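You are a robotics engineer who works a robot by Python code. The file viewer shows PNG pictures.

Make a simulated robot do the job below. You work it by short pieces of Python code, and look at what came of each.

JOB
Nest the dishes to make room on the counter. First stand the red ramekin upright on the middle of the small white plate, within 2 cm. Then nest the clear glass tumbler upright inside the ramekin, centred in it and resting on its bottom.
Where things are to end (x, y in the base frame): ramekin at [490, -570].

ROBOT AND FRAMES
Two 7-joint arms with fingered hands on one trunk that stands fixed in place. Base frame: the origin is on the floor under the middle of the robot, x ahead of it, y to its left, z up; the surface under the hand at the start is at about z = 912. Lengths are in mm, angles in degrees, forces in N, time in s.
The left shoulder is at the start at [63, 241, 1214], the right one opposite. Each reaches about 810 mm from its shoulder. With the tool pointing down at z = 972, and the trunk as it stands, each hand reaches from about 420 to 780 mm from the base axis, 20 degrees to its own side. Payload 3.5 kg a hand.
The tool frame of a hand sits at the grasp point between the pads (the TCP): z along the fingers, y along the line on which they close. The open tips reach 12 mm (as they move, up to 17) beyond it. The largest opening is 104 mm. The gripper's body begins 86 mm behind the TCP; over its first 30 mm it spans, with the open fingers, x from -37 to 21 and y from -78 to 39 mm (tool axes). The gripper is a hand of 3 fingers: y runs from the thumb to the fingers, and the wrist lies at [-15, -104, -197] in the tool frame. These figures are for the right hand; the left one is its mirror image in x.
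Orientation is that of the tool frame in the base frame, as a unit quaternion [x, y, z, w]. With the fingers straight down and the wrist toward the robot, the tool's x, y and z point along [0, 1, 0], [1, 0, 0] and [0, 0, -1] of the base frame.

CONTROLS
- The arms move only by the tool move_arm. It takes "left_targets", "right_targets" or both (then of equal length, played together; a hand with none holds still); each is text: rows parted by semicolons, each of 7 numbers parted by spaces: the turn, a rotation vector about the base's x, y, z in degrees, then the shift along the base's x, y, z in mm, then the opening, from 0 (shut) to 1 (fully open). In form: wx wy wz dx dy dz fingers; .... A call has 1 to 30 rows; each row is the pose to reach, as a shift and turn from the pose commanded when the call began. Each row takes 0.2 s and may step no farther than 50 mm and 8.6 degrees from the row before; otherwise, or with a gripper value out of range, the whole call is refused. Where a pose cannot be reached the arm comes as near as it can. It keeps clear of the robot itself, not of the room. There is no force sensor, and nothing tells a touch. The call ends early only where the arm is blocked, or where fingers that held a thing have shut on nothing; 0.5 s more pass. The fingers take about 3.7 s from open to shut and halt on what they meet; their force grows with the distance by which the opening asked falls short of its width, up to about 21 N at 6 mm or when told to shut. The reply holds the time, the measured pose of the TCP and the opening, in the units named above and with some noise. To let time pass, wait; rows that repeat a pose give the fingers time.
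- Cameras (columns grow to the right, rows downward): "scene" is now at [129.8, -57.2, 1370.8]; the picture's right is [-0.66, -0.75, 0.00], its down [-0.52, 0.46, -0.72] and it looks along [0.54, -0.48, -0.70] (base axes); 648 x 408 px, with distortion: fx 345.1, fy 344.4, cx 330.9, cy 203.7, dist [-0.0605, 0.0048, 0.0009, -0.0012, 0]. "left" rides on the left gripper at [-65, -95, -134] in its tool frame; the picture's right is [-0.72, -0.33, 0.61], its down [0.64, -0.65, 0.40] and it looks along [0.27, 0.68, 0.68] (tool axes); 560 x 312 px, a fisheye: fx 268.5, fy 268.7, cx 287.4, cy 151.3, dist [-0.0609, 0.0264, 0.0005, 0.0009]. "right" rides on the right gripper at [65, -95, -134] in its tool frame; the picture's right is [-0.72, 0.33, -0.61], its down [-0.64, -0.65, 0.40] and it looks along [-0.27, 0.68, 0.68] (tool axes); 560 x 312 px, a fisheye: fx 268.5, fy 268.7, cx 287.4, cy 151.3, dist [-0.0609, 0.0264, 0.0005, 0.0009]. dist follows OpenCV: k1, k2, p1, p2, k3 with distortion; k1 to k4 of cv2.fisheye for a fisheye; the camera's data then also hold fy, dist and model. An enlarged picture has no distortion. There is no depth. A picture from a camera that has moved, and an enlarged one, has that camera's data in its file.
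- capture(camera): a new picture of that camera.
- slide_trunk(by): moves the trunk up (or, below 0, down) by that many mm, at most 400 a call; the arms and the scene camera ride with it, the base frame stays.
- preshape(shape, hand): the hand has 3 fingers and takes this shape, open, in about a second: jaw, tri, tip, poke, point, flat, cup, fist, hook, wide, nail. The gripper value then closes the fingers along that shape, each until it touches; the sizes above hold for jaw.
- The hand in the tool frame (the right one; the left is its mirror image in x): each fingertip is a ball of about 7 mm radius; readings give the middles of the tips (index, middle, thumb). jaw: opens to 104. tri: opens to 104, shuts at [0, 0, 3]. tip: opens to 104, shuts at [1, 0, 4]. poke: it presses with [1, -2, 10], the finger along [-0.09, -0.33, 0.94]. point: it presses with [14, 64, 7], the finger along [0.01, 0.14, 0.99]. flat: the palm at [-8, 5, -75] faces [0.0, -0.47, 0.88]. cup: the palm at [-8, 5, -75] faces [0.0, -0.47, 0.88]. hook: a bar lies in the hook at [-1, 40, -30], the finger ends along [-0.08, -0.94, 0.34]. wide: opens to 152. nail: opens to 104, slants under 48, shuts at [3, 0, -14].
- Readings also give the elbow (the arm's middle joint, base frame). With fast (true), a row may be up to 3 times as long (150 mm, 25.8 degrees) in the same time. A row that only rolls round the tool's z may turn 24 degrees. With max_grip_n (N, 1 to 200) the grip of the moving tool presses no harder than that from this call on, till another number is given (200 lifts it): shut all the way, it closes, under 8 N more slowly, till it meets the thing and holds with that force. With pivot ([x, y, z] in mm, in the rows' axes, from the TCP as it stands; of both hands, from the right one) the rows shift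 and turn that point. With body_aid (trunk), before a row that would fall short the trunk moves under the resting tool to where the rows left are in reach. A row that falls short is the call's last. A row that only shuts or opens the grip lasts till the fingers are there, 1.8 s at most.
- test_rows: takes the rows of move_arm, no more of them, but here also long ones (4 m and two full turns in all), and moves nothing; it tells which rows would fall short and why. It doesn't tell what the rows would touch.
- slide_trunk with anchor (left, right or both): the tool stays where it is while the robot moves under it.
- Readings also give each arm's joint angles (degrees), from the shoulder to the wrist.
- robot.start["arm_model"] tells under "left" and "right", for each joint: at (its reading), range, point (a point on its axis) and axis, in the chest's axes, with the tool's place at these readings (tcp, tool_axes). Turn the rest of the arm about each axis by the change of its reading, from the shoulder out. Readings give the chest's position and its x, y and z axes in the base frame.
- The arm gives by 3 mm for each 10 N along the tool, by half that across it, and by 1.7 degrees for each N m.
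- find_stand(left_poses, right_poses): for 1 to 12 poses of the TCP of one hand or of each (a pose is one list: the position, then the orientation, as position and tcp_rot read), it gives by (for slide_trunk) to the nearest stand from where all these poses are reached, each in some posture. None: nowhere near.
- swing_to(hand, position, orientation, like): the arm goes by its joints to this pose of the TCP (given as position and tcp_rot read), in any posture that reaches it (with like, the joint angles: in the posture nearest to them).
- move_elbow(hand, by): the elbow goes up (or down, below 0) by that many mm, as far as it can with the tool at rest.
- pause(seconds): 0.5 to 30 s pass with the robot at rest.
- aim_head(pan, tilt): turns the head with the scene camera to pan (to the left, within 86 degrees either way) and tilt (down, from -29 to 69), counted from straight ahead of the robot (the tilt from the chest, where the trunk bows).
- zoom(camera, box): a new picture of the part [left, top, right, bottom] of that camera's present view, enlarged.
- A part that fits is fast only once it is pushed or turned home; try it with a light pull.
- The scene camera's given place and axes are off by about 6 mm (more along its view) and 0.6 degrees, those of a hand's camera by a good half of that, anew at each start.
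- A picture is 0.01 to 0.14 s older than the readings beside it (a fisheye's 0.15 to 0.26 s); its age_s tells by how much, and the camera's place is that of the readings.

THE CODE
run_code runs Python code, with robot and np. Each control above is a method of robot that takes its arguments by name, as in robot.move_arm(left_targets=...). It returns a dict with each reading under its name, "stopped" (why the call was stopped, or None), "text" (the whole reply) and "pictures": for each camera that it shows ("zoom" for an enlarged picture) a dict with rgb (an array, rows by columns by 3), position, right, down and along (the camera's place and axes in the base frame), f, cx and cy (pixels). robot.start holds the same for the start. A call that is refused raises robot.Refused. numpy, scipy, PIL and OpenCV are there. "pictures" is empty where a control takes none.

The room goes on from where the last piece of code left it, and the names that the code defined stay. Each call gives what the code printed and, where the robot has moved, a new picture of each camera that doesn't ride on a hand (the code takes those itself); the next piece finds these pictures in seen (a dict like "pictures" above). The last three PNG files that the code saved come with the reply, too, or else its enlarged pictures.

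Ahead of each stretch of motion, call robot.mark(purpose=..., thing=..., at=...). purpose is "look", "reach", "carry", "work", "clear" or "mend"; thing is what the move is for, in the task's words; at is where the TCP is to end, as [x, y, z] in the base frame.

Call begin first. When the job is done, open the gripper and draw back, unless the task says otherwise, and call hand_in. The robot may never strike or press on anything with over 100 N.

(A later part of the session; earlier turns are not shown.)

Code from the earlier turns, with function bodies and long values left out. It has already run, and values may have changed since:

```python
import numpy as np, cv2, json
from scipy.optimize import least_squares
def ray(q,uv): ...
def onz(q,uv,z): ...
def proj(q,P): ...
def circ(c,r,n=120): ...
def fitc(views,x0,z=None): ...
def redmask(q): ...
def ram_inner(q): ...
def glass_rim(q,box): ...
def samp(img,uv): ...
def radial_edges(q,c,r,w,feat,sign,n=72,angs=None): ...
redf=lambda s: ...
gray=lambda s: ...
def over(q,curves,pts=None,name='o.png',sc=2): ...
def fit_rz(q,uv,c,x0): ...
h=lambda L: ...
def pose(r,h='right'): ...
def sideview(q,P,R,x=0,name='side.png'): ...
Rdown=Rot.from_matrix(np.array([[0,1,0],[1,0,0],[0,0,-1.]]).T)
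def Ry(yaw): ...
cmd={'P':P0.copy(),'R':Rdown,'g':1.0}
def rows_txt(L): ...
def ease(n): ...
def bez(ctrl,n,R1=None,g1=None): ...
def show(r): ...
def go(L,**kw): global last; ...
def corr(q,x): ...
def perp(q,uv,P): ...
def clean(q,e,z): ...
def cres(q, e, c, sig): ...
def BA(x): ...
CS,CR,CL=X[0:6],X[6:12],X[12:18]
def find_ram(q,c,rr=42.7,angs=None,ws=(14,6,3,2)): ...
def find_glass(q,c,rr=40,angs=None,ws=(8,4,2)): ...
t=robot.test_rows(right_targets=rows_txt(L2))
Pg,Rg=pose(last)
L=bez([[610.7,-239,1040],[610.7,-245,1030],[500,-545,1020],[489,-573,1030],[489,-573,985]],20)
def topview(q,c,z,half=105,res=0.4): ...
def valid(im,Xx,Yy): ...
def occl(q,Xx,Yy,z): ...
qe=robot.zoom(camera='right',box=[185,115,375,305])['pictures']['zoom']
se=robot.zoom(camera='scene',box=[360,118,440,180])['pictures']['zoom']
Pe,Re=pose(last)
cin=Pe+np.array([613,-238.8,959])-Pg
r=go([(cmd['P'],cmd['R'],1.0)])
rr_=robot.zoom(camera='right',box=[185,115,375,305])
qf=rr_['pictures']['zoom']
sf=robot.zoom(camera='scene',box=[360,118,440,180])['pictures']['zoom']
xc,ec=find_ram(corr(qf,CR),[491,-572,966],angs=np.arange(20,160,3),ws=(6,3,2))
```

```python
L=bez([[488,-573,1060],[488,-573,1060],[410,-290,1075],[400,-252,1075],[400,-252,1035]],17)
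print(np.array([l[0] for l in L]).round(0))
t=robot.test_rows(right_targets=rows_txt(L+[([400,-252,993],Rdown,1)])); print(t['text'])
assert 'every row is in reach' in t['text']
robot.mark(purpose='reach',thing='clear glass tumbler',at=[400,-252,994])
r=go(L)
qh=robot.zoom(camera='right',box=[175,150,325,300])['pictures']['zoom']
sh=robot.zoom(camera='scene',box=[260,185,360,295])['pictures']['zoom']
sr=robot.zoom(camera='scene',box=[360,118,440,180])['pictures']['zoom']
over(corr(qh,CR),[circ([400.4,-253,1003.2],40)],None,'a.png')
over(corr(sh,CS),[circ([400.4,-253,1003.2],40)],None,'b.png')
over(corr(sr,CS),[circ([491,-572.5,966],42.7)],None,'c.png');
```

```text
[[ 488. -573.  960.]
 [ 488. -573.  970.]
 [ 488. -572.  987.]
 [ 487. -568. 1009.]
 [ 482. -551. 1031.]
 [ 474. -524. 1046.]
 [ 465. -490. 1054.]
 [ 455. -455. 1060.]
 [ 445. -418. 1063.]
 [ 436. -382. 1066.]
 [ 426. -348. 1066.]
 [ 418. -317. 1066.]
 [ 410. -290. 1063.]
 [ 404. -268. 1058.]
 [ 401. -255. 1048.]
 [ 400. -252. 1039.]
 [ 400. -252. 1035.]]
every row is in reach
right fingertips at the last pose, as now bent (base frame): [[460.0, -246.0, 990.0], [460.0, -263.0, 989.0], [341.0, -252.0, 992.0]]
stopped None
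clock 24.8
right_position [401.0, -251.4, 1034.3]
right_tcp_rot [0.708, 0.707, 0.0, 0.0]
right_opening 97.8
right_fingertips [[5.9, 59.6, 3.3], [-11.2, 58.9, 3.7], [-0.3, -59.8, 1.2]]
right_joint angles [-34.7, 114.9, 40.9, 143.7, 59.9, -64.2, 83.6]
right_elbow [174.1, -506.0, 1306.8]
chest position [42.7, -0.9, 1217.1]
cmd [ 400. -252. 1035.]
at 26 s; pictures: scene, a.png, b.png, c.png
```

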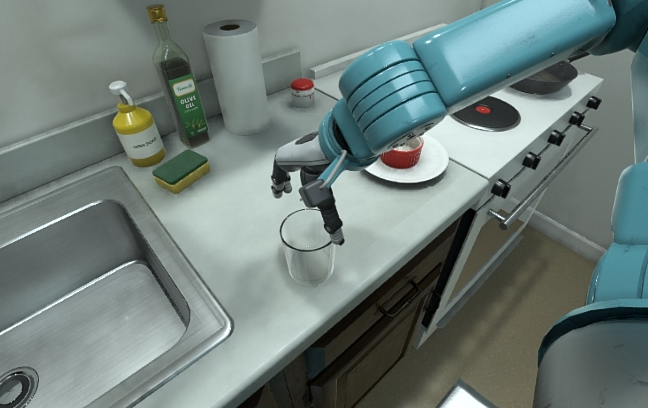

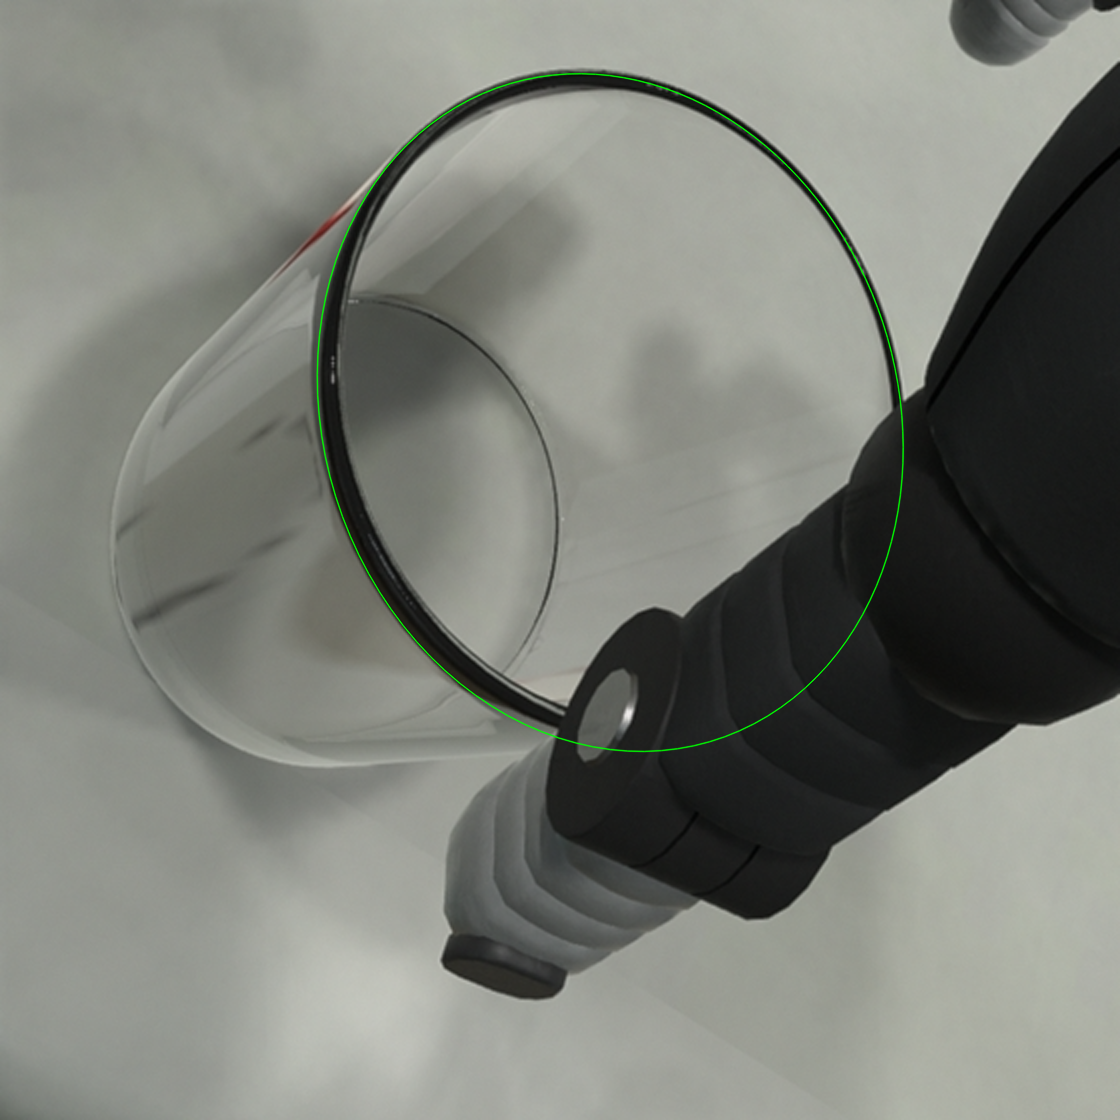

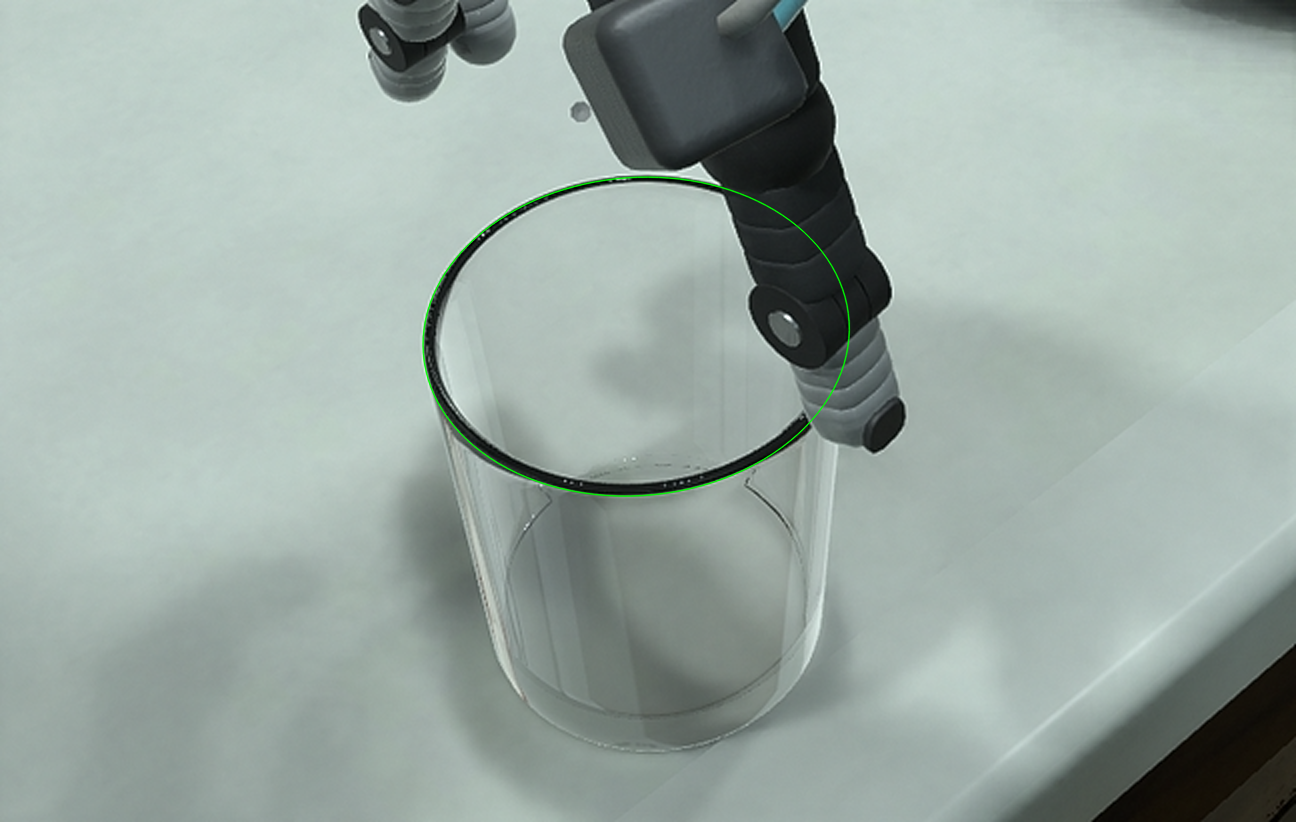

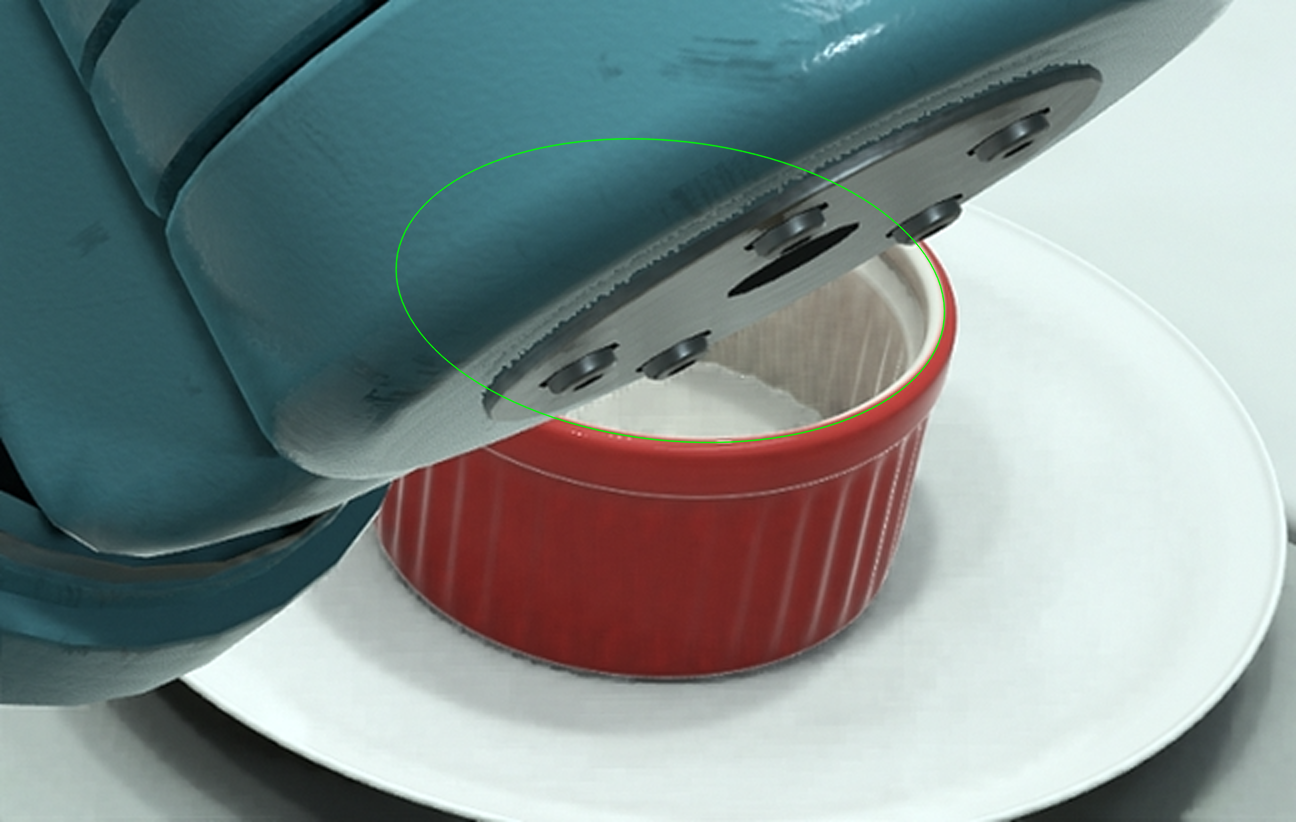

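```python
r=go(bez([[400.3,-252.3,995]],6))
qi=robot.zoom(camera='right',box=[175,115,365,305])['pictures']['zoom']
si=robot.zoom(camera='scene',box=[260,190,360,290])['pictures']['zoom']
cv=[circ([401,-253,1003.5],40),circ([401,-253,913.5],35.2)]
over(corr(qi,CR),cv,None,'a.png')
over(corr(si,CS),cv,None,'b.png');
```

```text
stopped None
clock 29.0
right_position [402.5, -252.1, 995.2]
right_tcp_rot [0.708, 0.707, 0.0, 0.0]
right_opening 97.8
right_fingertips [[5.9, 59.6, 3.3], [-11.2, 58.9, 3.7], [-0.3, -59.8, 1.2]]
right_joint angles [-42.0, 116.1, 38.1, 143.6, 49.0, -62.1, 89.4]
right_elbow [188.4, -504.8, 1295.4]
chest position [42.6, -0.9, 1217.1]
cmd [ 400.3 -252.3  995. ]
at 30 s; pictures: scene, a.png, b.png
```

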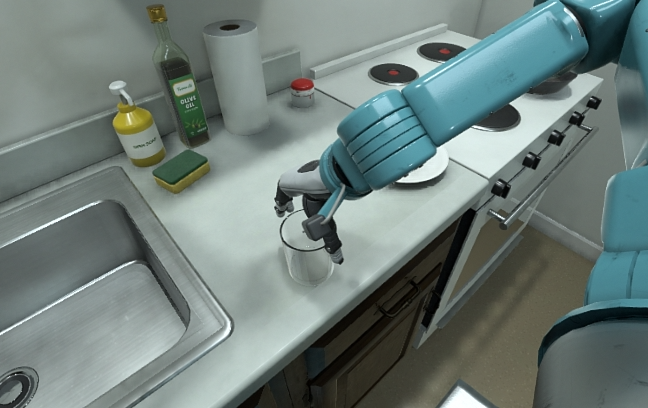

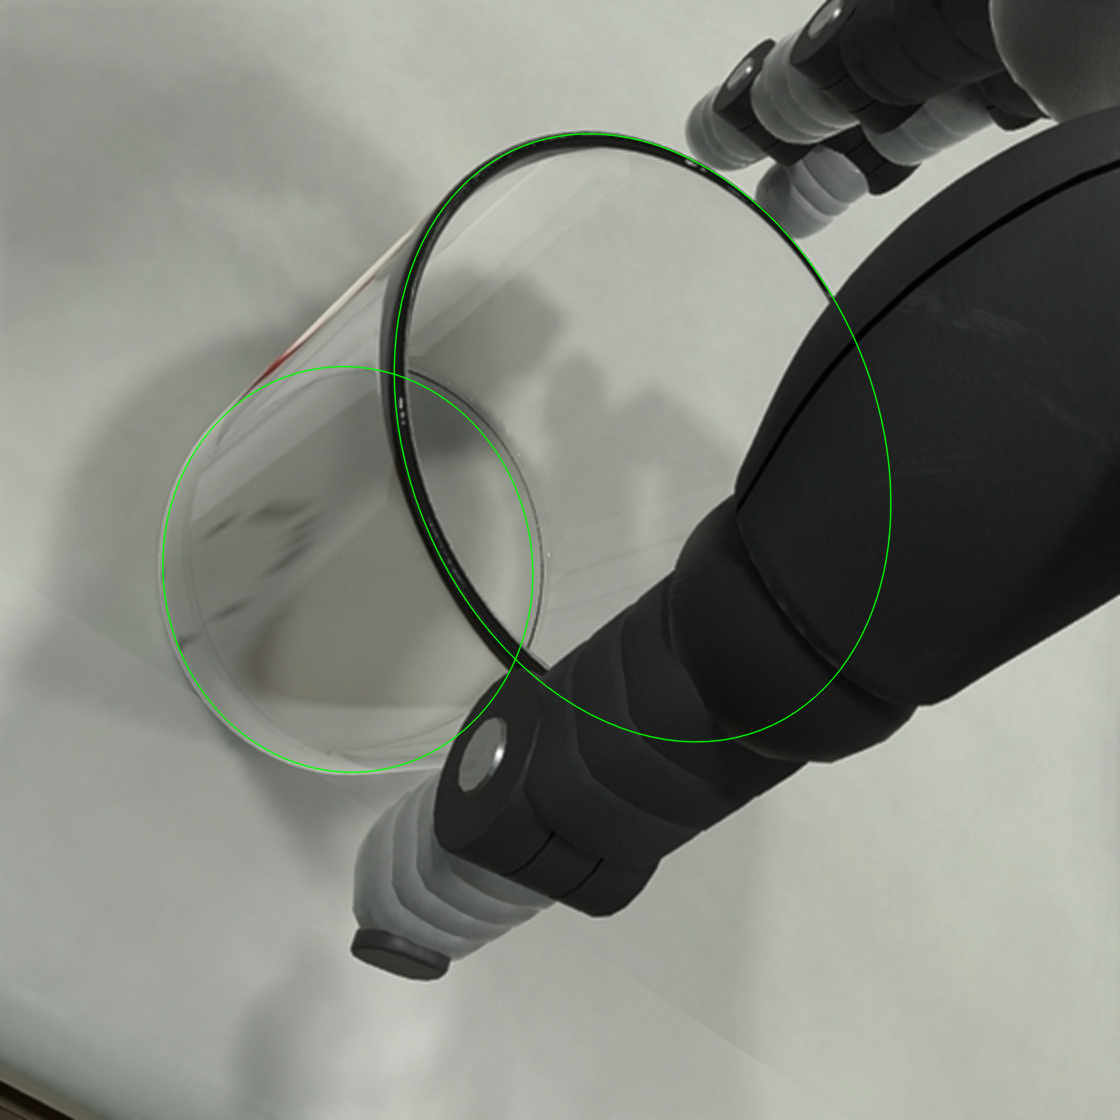

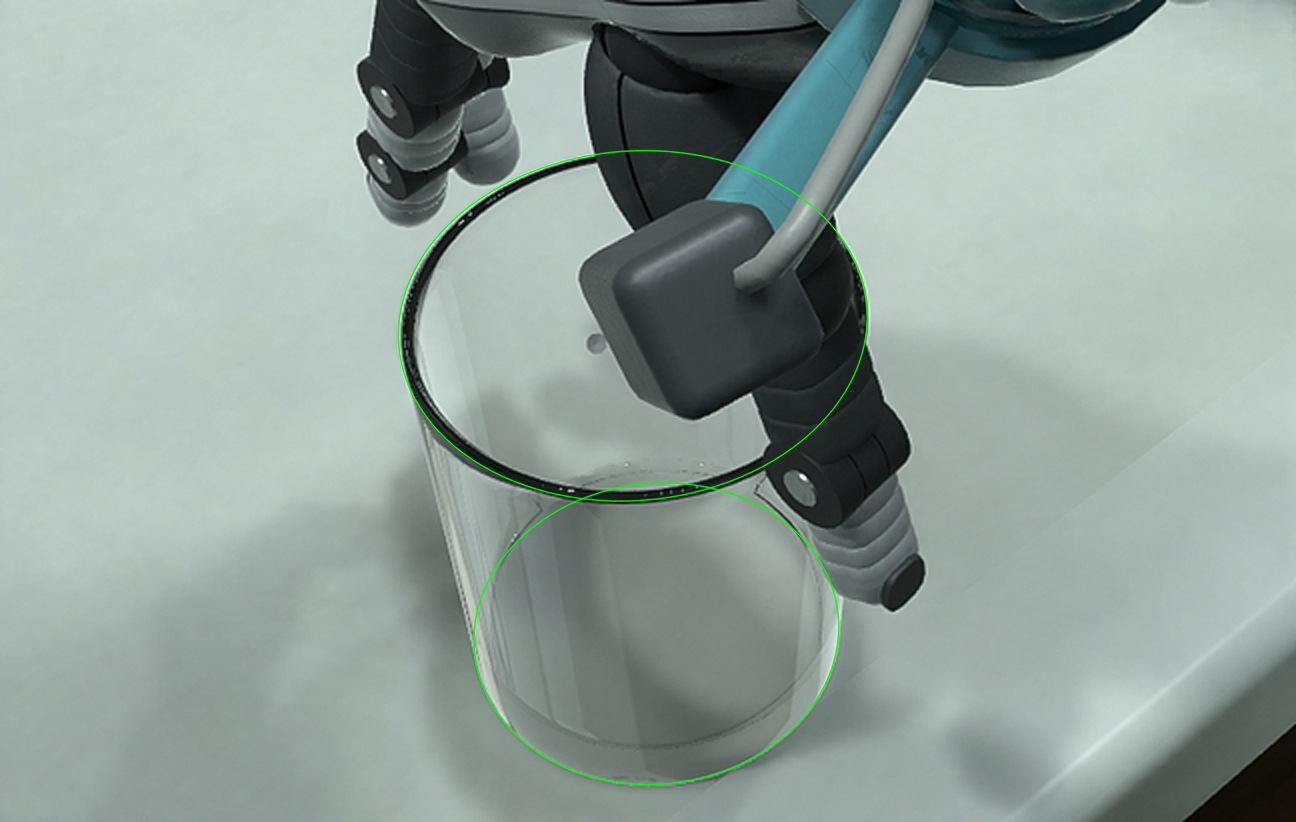

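```python
Pi,Ri=pose(last)
r=go([(cmd['P'],cmd['R'],0.0)],max_grip_n=15)
qj=robot.zoom(camera='right',box=[175,115,365,305])['pictures']['zoom']
sj=robot.zoom(camera='scene',box=[260,190,360,290])['pictures']['zoom']
Pj,Rj=pose(last)
over(corr(qj,CR),cv,None,'a.png')
over(corr(sj,CS),cv,None,'b.png');
```

```text
stopped None
clock 33.6
right_position [402.3, -252.1, 995.3]
right_tcp_rot [0.708, 0.707, 0.0, 0.0]
right_opening 70.7
right_fingertips [[5.9, 43.7, 3.5], [-11.1, 42.7, 4.3], [0.4, -43.0, 2.5]]
right_joint angles [-42.0, 116.1, 38.1, 143.6, 49.1, -62.1, 89.4]
right_elbow [188.4, -504.8, 1295.4]
chest position [42.6, -0.9, 1217.1]
cmd [ 400.3 -252.3  995. ]
at 34 s; pictures: scene, a.png, b.png
```

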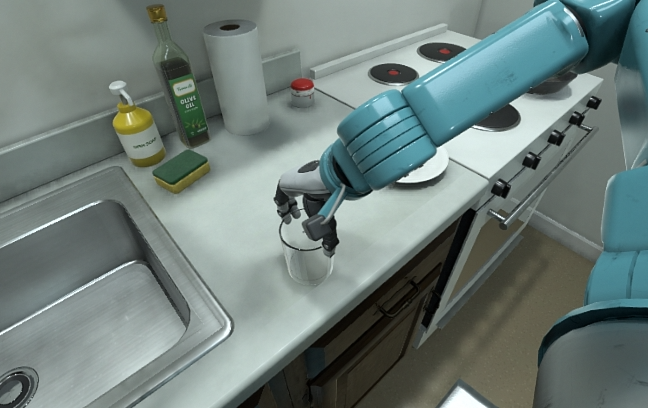

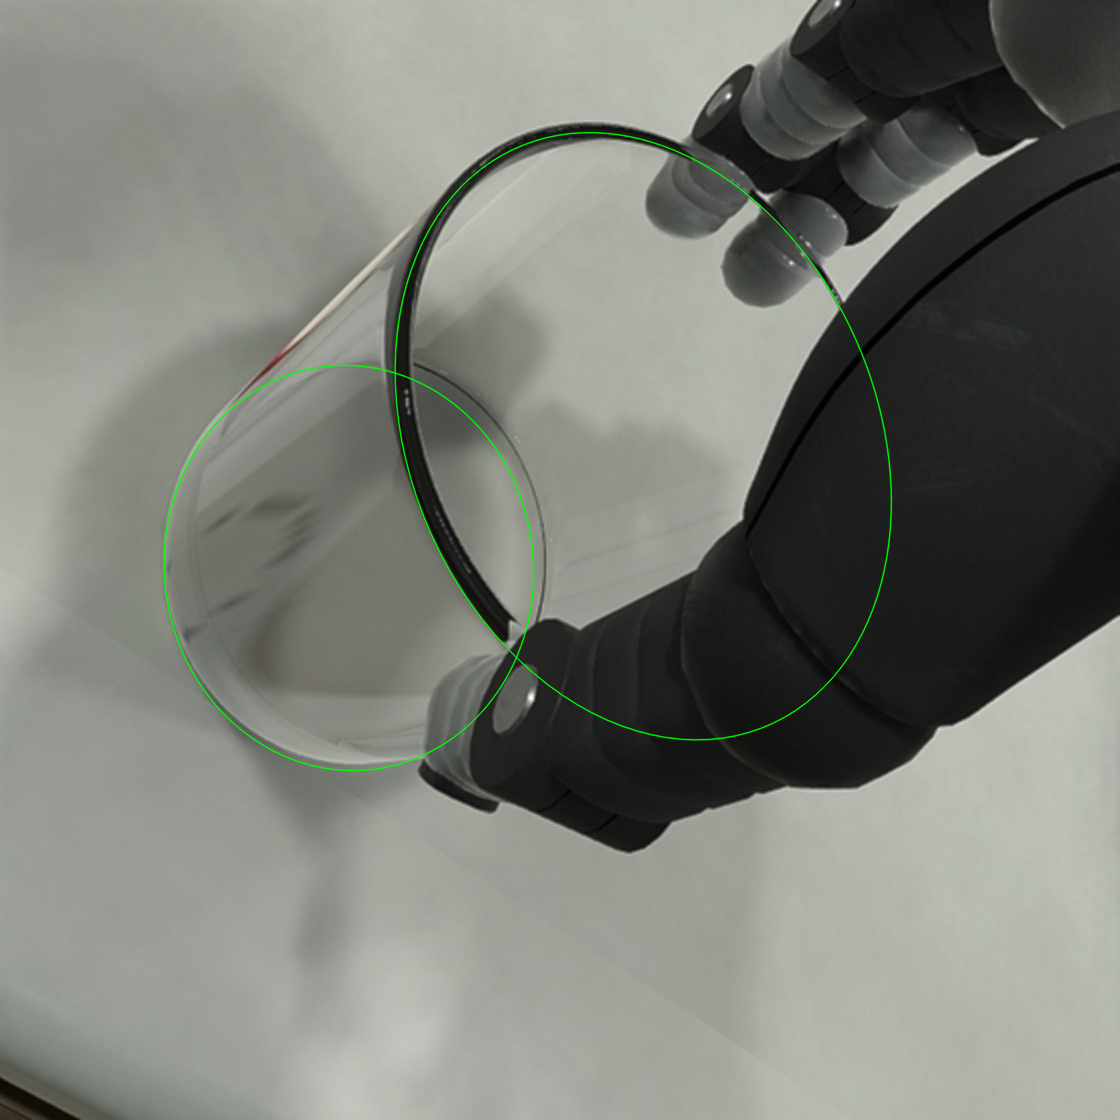

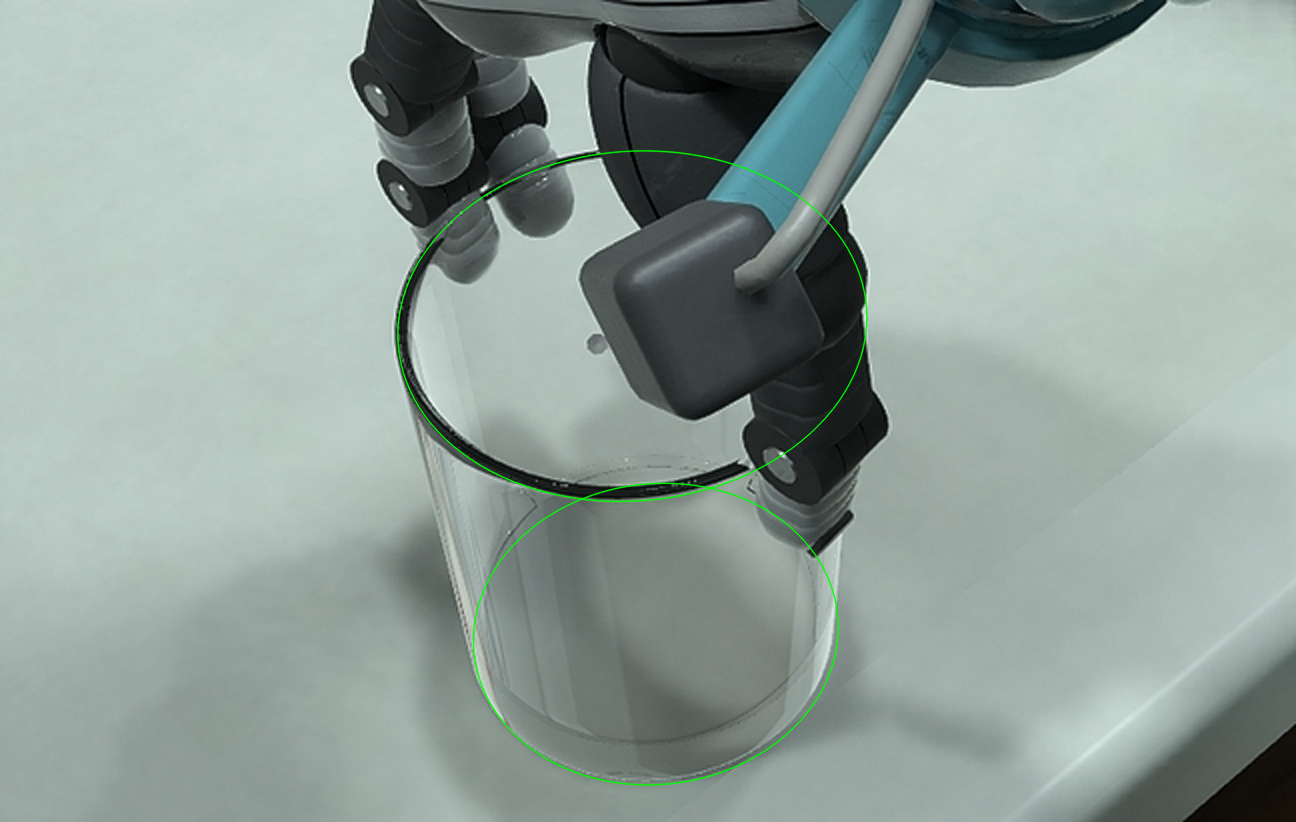

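```python
L=bez([[400.3,-252.3,1090],[405,-270,1090],[482,-545,1095],[490.5,-571.5,1100],[490.5,-571.5,1062]],20)
print(np.array([l[0] for l in L]).round(0))
t=robot.test_rows(right_targets=rows_txt(L+[([490.5,-571.5,1005],Rdown,0)])); print(t['text'])
assert 'every row is in reach' in t['text']
robot.mark(purpose='carry',thing='clear glass tumbler',at=[491,-572,1008])
r=go(L)
Pk,Rk=pose(last)
qk=robot.zoom(camera='right',box=[175,115,365,305])['pictures']['zoom']
qk2=robot.zoom(camera='right',box=[150,175,280,305])['pictures']['zoom']
sk=robot.zoom(camera='scene',box=[350,70,465,180])['pictures']['zoom']
d=Pk-Pj
cv=[circ(np.array([402.5,-252.7,1003.5])+d,40),circ(np.array([402.5,-252.7,913.5])+d,35.2),circ([491,-572.5,966],42.7)]
over(corr(qk,CR),cv,None,'a.png')
over(corr(qk2,CR),cv,None,'b.png')
over(corr(sk,CS),cv,None,'c.png');
```

```text
[[ 400. -252.  997.]
 [ 400. -252. 1005.]
 [ 401. -253. 1017.]
 [ 401. -256. 1033.]
 [ 404. -265. 1051.]
 [ 409. -283. 1065.]
 [ 415. -307. 1075.]
 [ 423. -334. 1081.]
 [ 431. -363. 1085.]
 [ 440. -393. 1088.]
 [ 448. -423. 1090.]
 [ 456. -452. 1091.]
 [ 464. -480. 1091.]
 [ 472. -506. 1091.]
 [ 478. -529. 1089.]
 [ 484. -548. 1086.]
 [ 488. -563. 1081.]
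 [ 490. -570. 1072.]
 [ 490. -571. 1064.]
 [ 490. -572. 1062.]]
every row is in reach
right fingertips at the last pose, as now bent (base frame): [[534.0, -565.0, 1001.0], [534.0, -582.0, 1001.0], [448.0, -571.0, 1002.0]]
stopped None
clock 38.0
right_position [491.7, -570.4, 1061.8]
right_tcp_rot [0.708, 0.707, 0.0, 0.0]
right_opening 70.7
right_fingertips [[5.9, 43.7, 3.5], [-11.1, 42.7, 4.3], [0.4, -43.0, 2.5]]
right_joint angles [-29.4, 96.7, 38.5, 81.9, 97.9, -55.9, -4.7]
right_elbow [113.5, -536.5, 1245.3]
chest position [42.8, -1.1, 1217.0]
cmd [ 490.5 -571.5 1062. ]
at 38 s; pictures: scene, a.png, b.png, c.png
```

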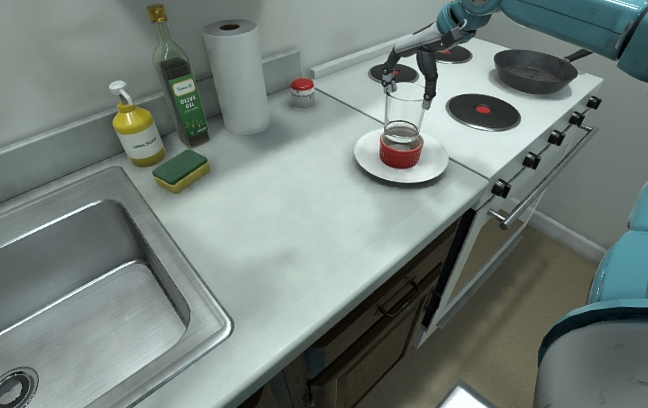

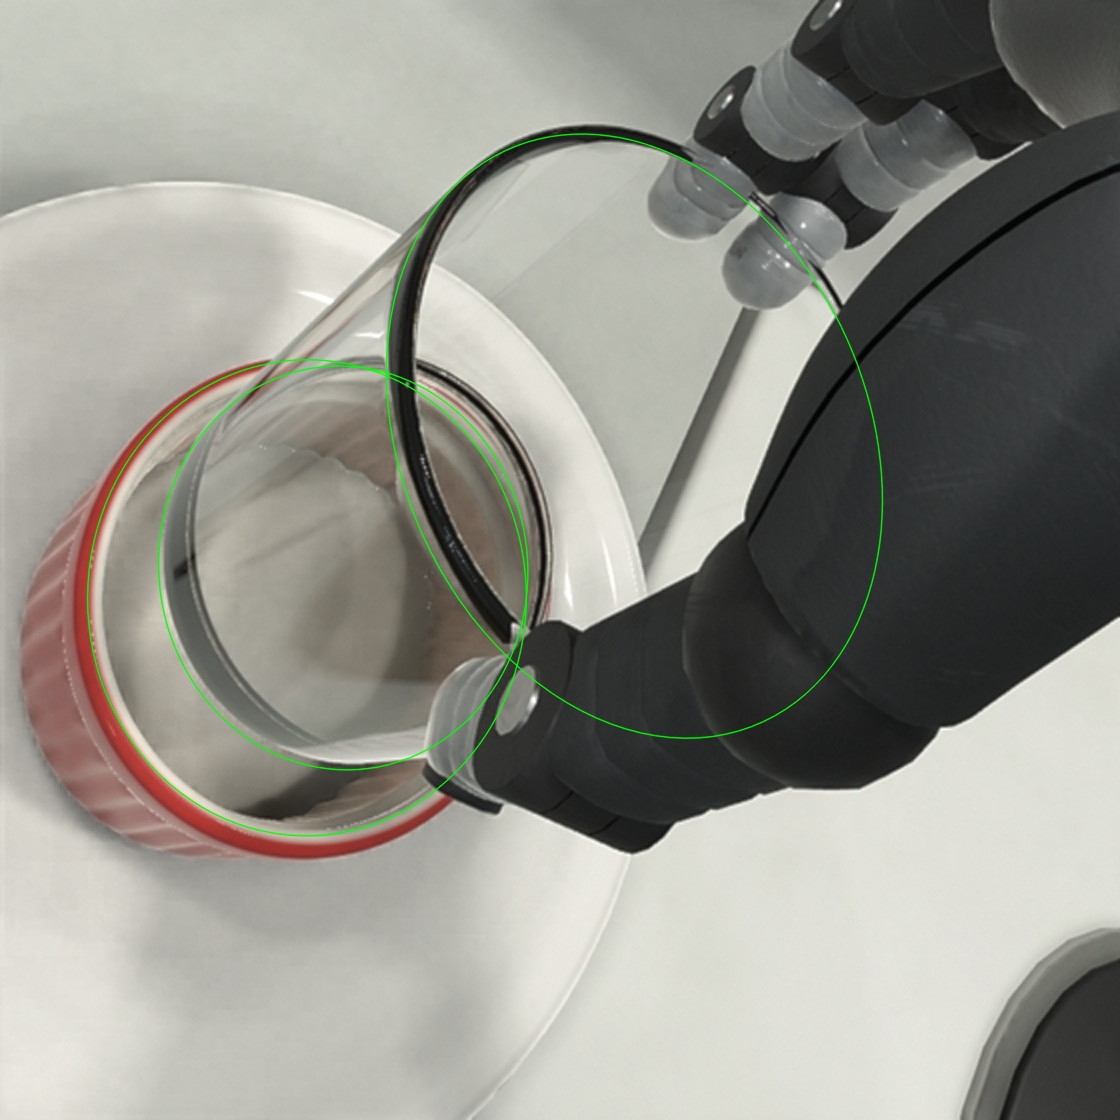

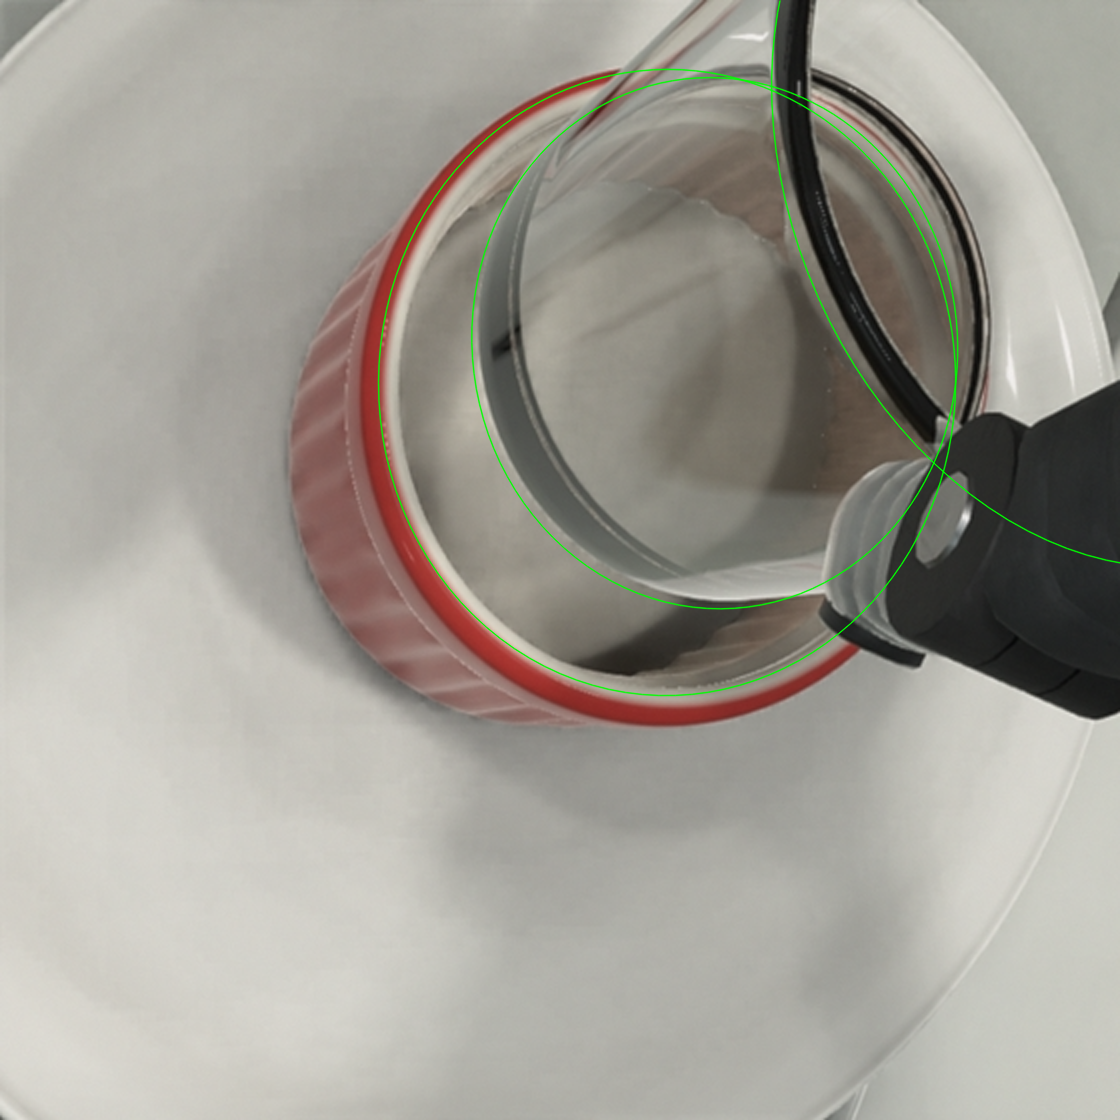

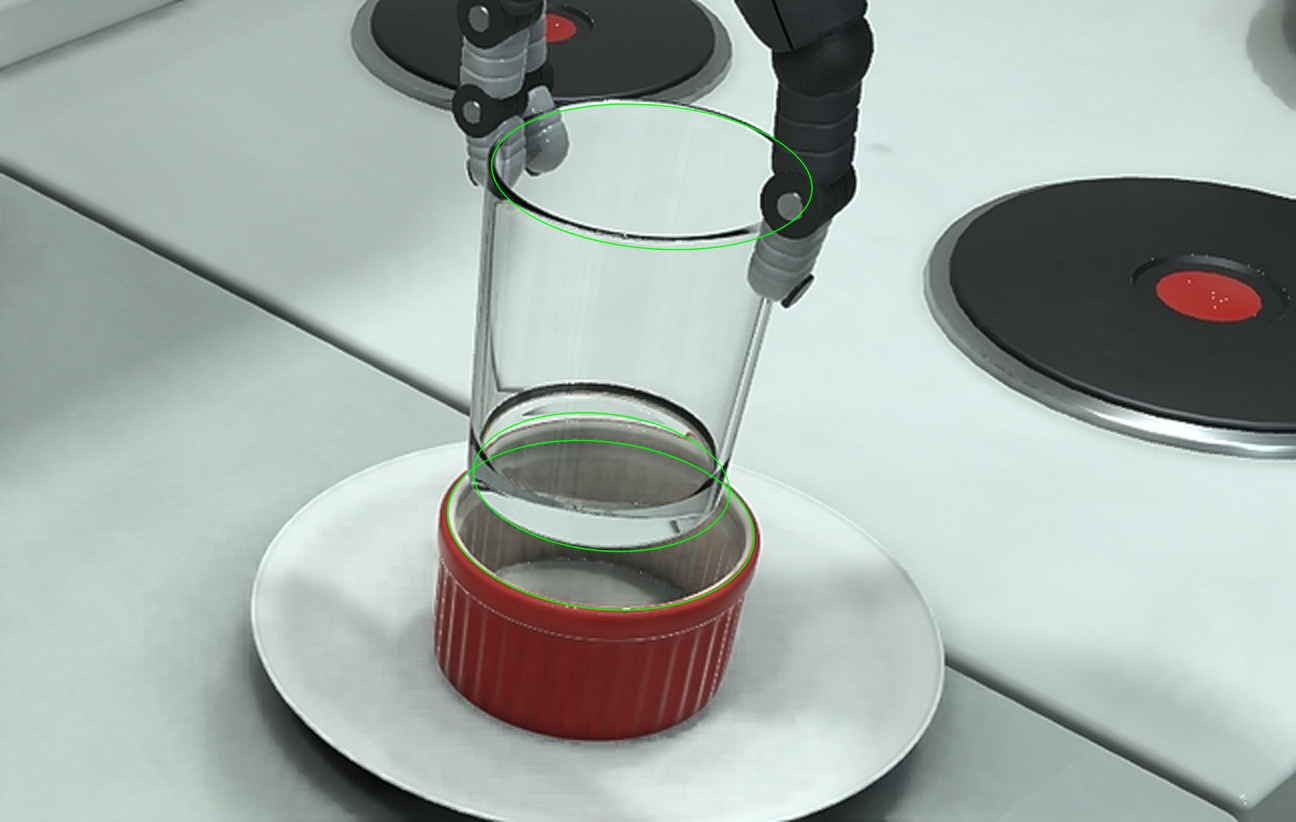

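```python
sk2=robot.zoom(camera='scene',box=[368,112,436,172])['pictures']['zoom']
A_,B_=corr(sk2,CS),corr(qk2,CR)
xs_,es_=find_ram(A_,[491,-572.5,966],angs=np.arange(35,215,4),ws=(4,2))
xh_,eh_=find_ram(B_,[491,-572.5,966],angs=np.arange(50,225,4),ws=(4,2))
print('ram both',fitc([(A_,es_),(B_,eh_)],[491,-572,42.7,966]))
zb=913.5+d[2]
gbH=h([[510,208],[488,262],[479,325],[485,395],[507,460],[545,520],[590,560],[640,586],[700,600]])
print('glass bottom hand',fitc([(B_,gbH)],[492,-571,35,zb],z=zb))
eS=radial_edges(A_,[493.5,-571,zb],35.2,2.5,gray,-1,angs=np.arange(70,180,5))
print('glass bottom scene',fitc([(A_,eS)],[492,-571,35,zb],z=zb))
print('both',fitc([(B_,gbH),(A_,eS)],[492,-571,35,zb]))
def fit_xy(q,uv,r,z,c0):
    s_=least_squares(lambda x:np.linalg.norm(onz(q,uv,z)[:,:2]-x,axis=1)-r,c0,loss='soft_l1',f_scale=0.3); return s_.x.round(1),np.sqrt(np.mean(s_.fun**2)).round(2)
print('fixed r: glass',fit_xy(B_,gbH,35.2,zb,[492,-571]),fit_xy(A_,eS,35.2,zb,[492,-571]))
print('fixed r: ram',fit_xy(B_,eh_,42.6,966,[492,-571]),fit_xy(A_,es_,42.6,966,[492,-571]))
over(A_,[circ([493.7,-571,zb],35.2)],np.vstack([eS,es_]),'a.png');over(B_,[circ([493.7,-571,zb],35.2)],np.vstack([gbH,eh_]),'b.png');
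```

```text
rim [ 491.3 -572.7   42.7] 0.09 45
rim [ 490.8 -573.9   43.2] 0.09 42
ram both (array([ 491.4, -573.8,   43.3,  965.8]), np.float64(0.41))
glass bottom hand (array([ 491.8, -571. ,   34.3]), np.float64(0.06))
glass bottom scene (array([ 492.8, -570.2,   33.6]), np.float64(0.21))
both (array([ 492.8, -571. ,   35.2,  980.7]), np.float64(0.34))
fixed r: glass (array([ 492.7, -571.5]), np.float64(0.16)) (array([ 493.7, -571.8]), np.float64(0.31))
fixed r: ram (array([ 490.3, -573.4]), np.float64(0.27)) (array([ 491.2, -572.6]), np.float64(0.1))
at 38 s; pictures: a.png, b.png
```

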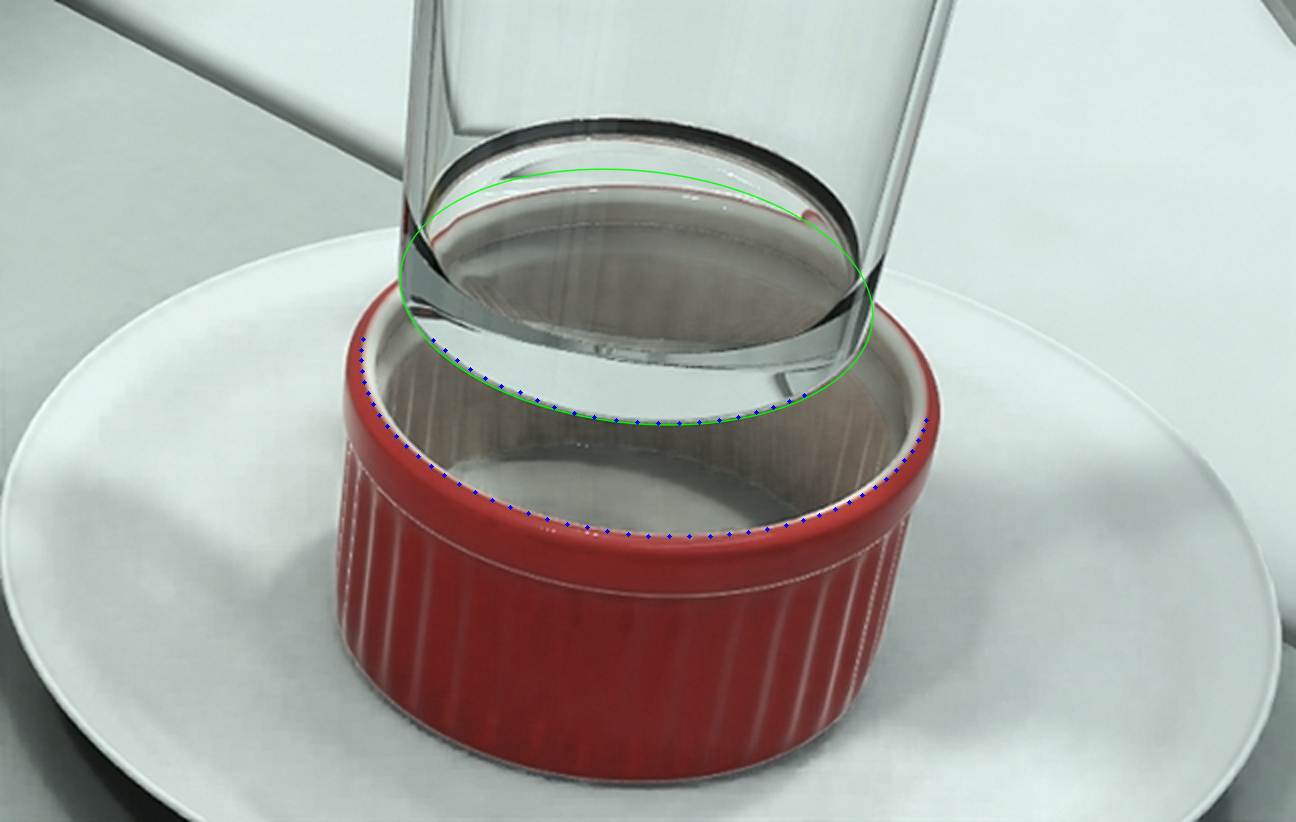

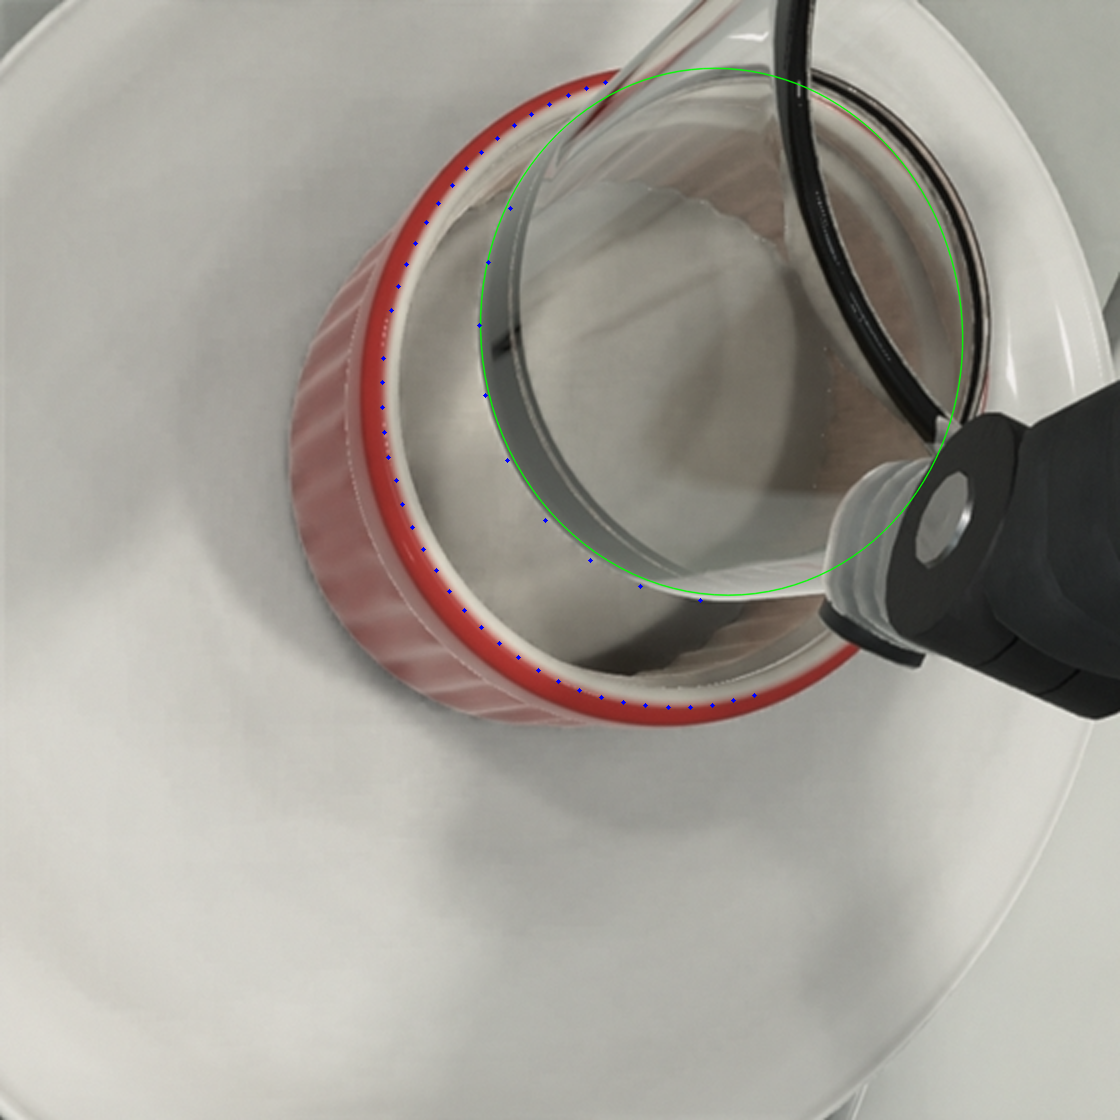

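```python
r=go(bez([[488.3,-573.1,1058],[488.3,-573.1,1055],[488.3,-573.1,1050],[488.3,-573.1,1026]],7))
Pl,Rl=pose(last)
ql=robot.zoom(camera='right',box=[175,115,365,305])['pictures']['zoom']
sl_=robot.zoom(camera='scene',box=[360,90,445,172])['pictures']['zoom']
d=Pl-Pk
cv=[circ(np.array([492.7,-571.5,zb])+d,35.2),circ([491,-572.8,966],42.7)]
over(corr(ql,CR),cv,None,'a.png')
over(corr(sl_,CS),cv,None,'b.png')
_,e1=find_ram(corr(ql,CR),[491,-572.5,966],angs=np.arange(55,185,4),ws=(3,2))
_,e2=find_ram(corr(sl_,CS),[491,-572.5,966],angs=np.arange(35,215,4),ws=(3,2))
print(fit_xy(corr(ql,CR),e1,42.6,966,[492,-571]),fit_xy(corr(sl_,CS),e2,42.6,966,[492,-571]),np.array([492.7,-571.5,zb])+d)
```

```text
stopped None
clock 39.7
right_position [488.1, -573.6, 1026.8]
right_tcp_rot [0.708, 0.707, 0.0, 0.0]
right_opening 70.7
right_fingertips [[5.9, 43.7, 3.5], [-11.1, 42.7, 4.3], [0.4, -43.0, 2.5]]
right_joint angles [-32.2, 95.4, 35.9, 82.5, 98.0, -50.5, -5.6]
right_elbow [109.2, -539.7, 1235.4]
chest position [42.8, -1.1, 1217.0]
cmd [ 488.3 -573.1 1026. ]
rim [ 491.1 -573.8   42.7] 0.13 33
rim [ 491.2 -572.5   42.6] 0.08 45
(array([ 491.1, -573.7]), np.float64(0.13)) (array([ 491.2, -572.5]), np.float64(0.08)) [ 489.1 -574.7  945. ]
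at 40 s; pictures: scene, a.png, b.png
```

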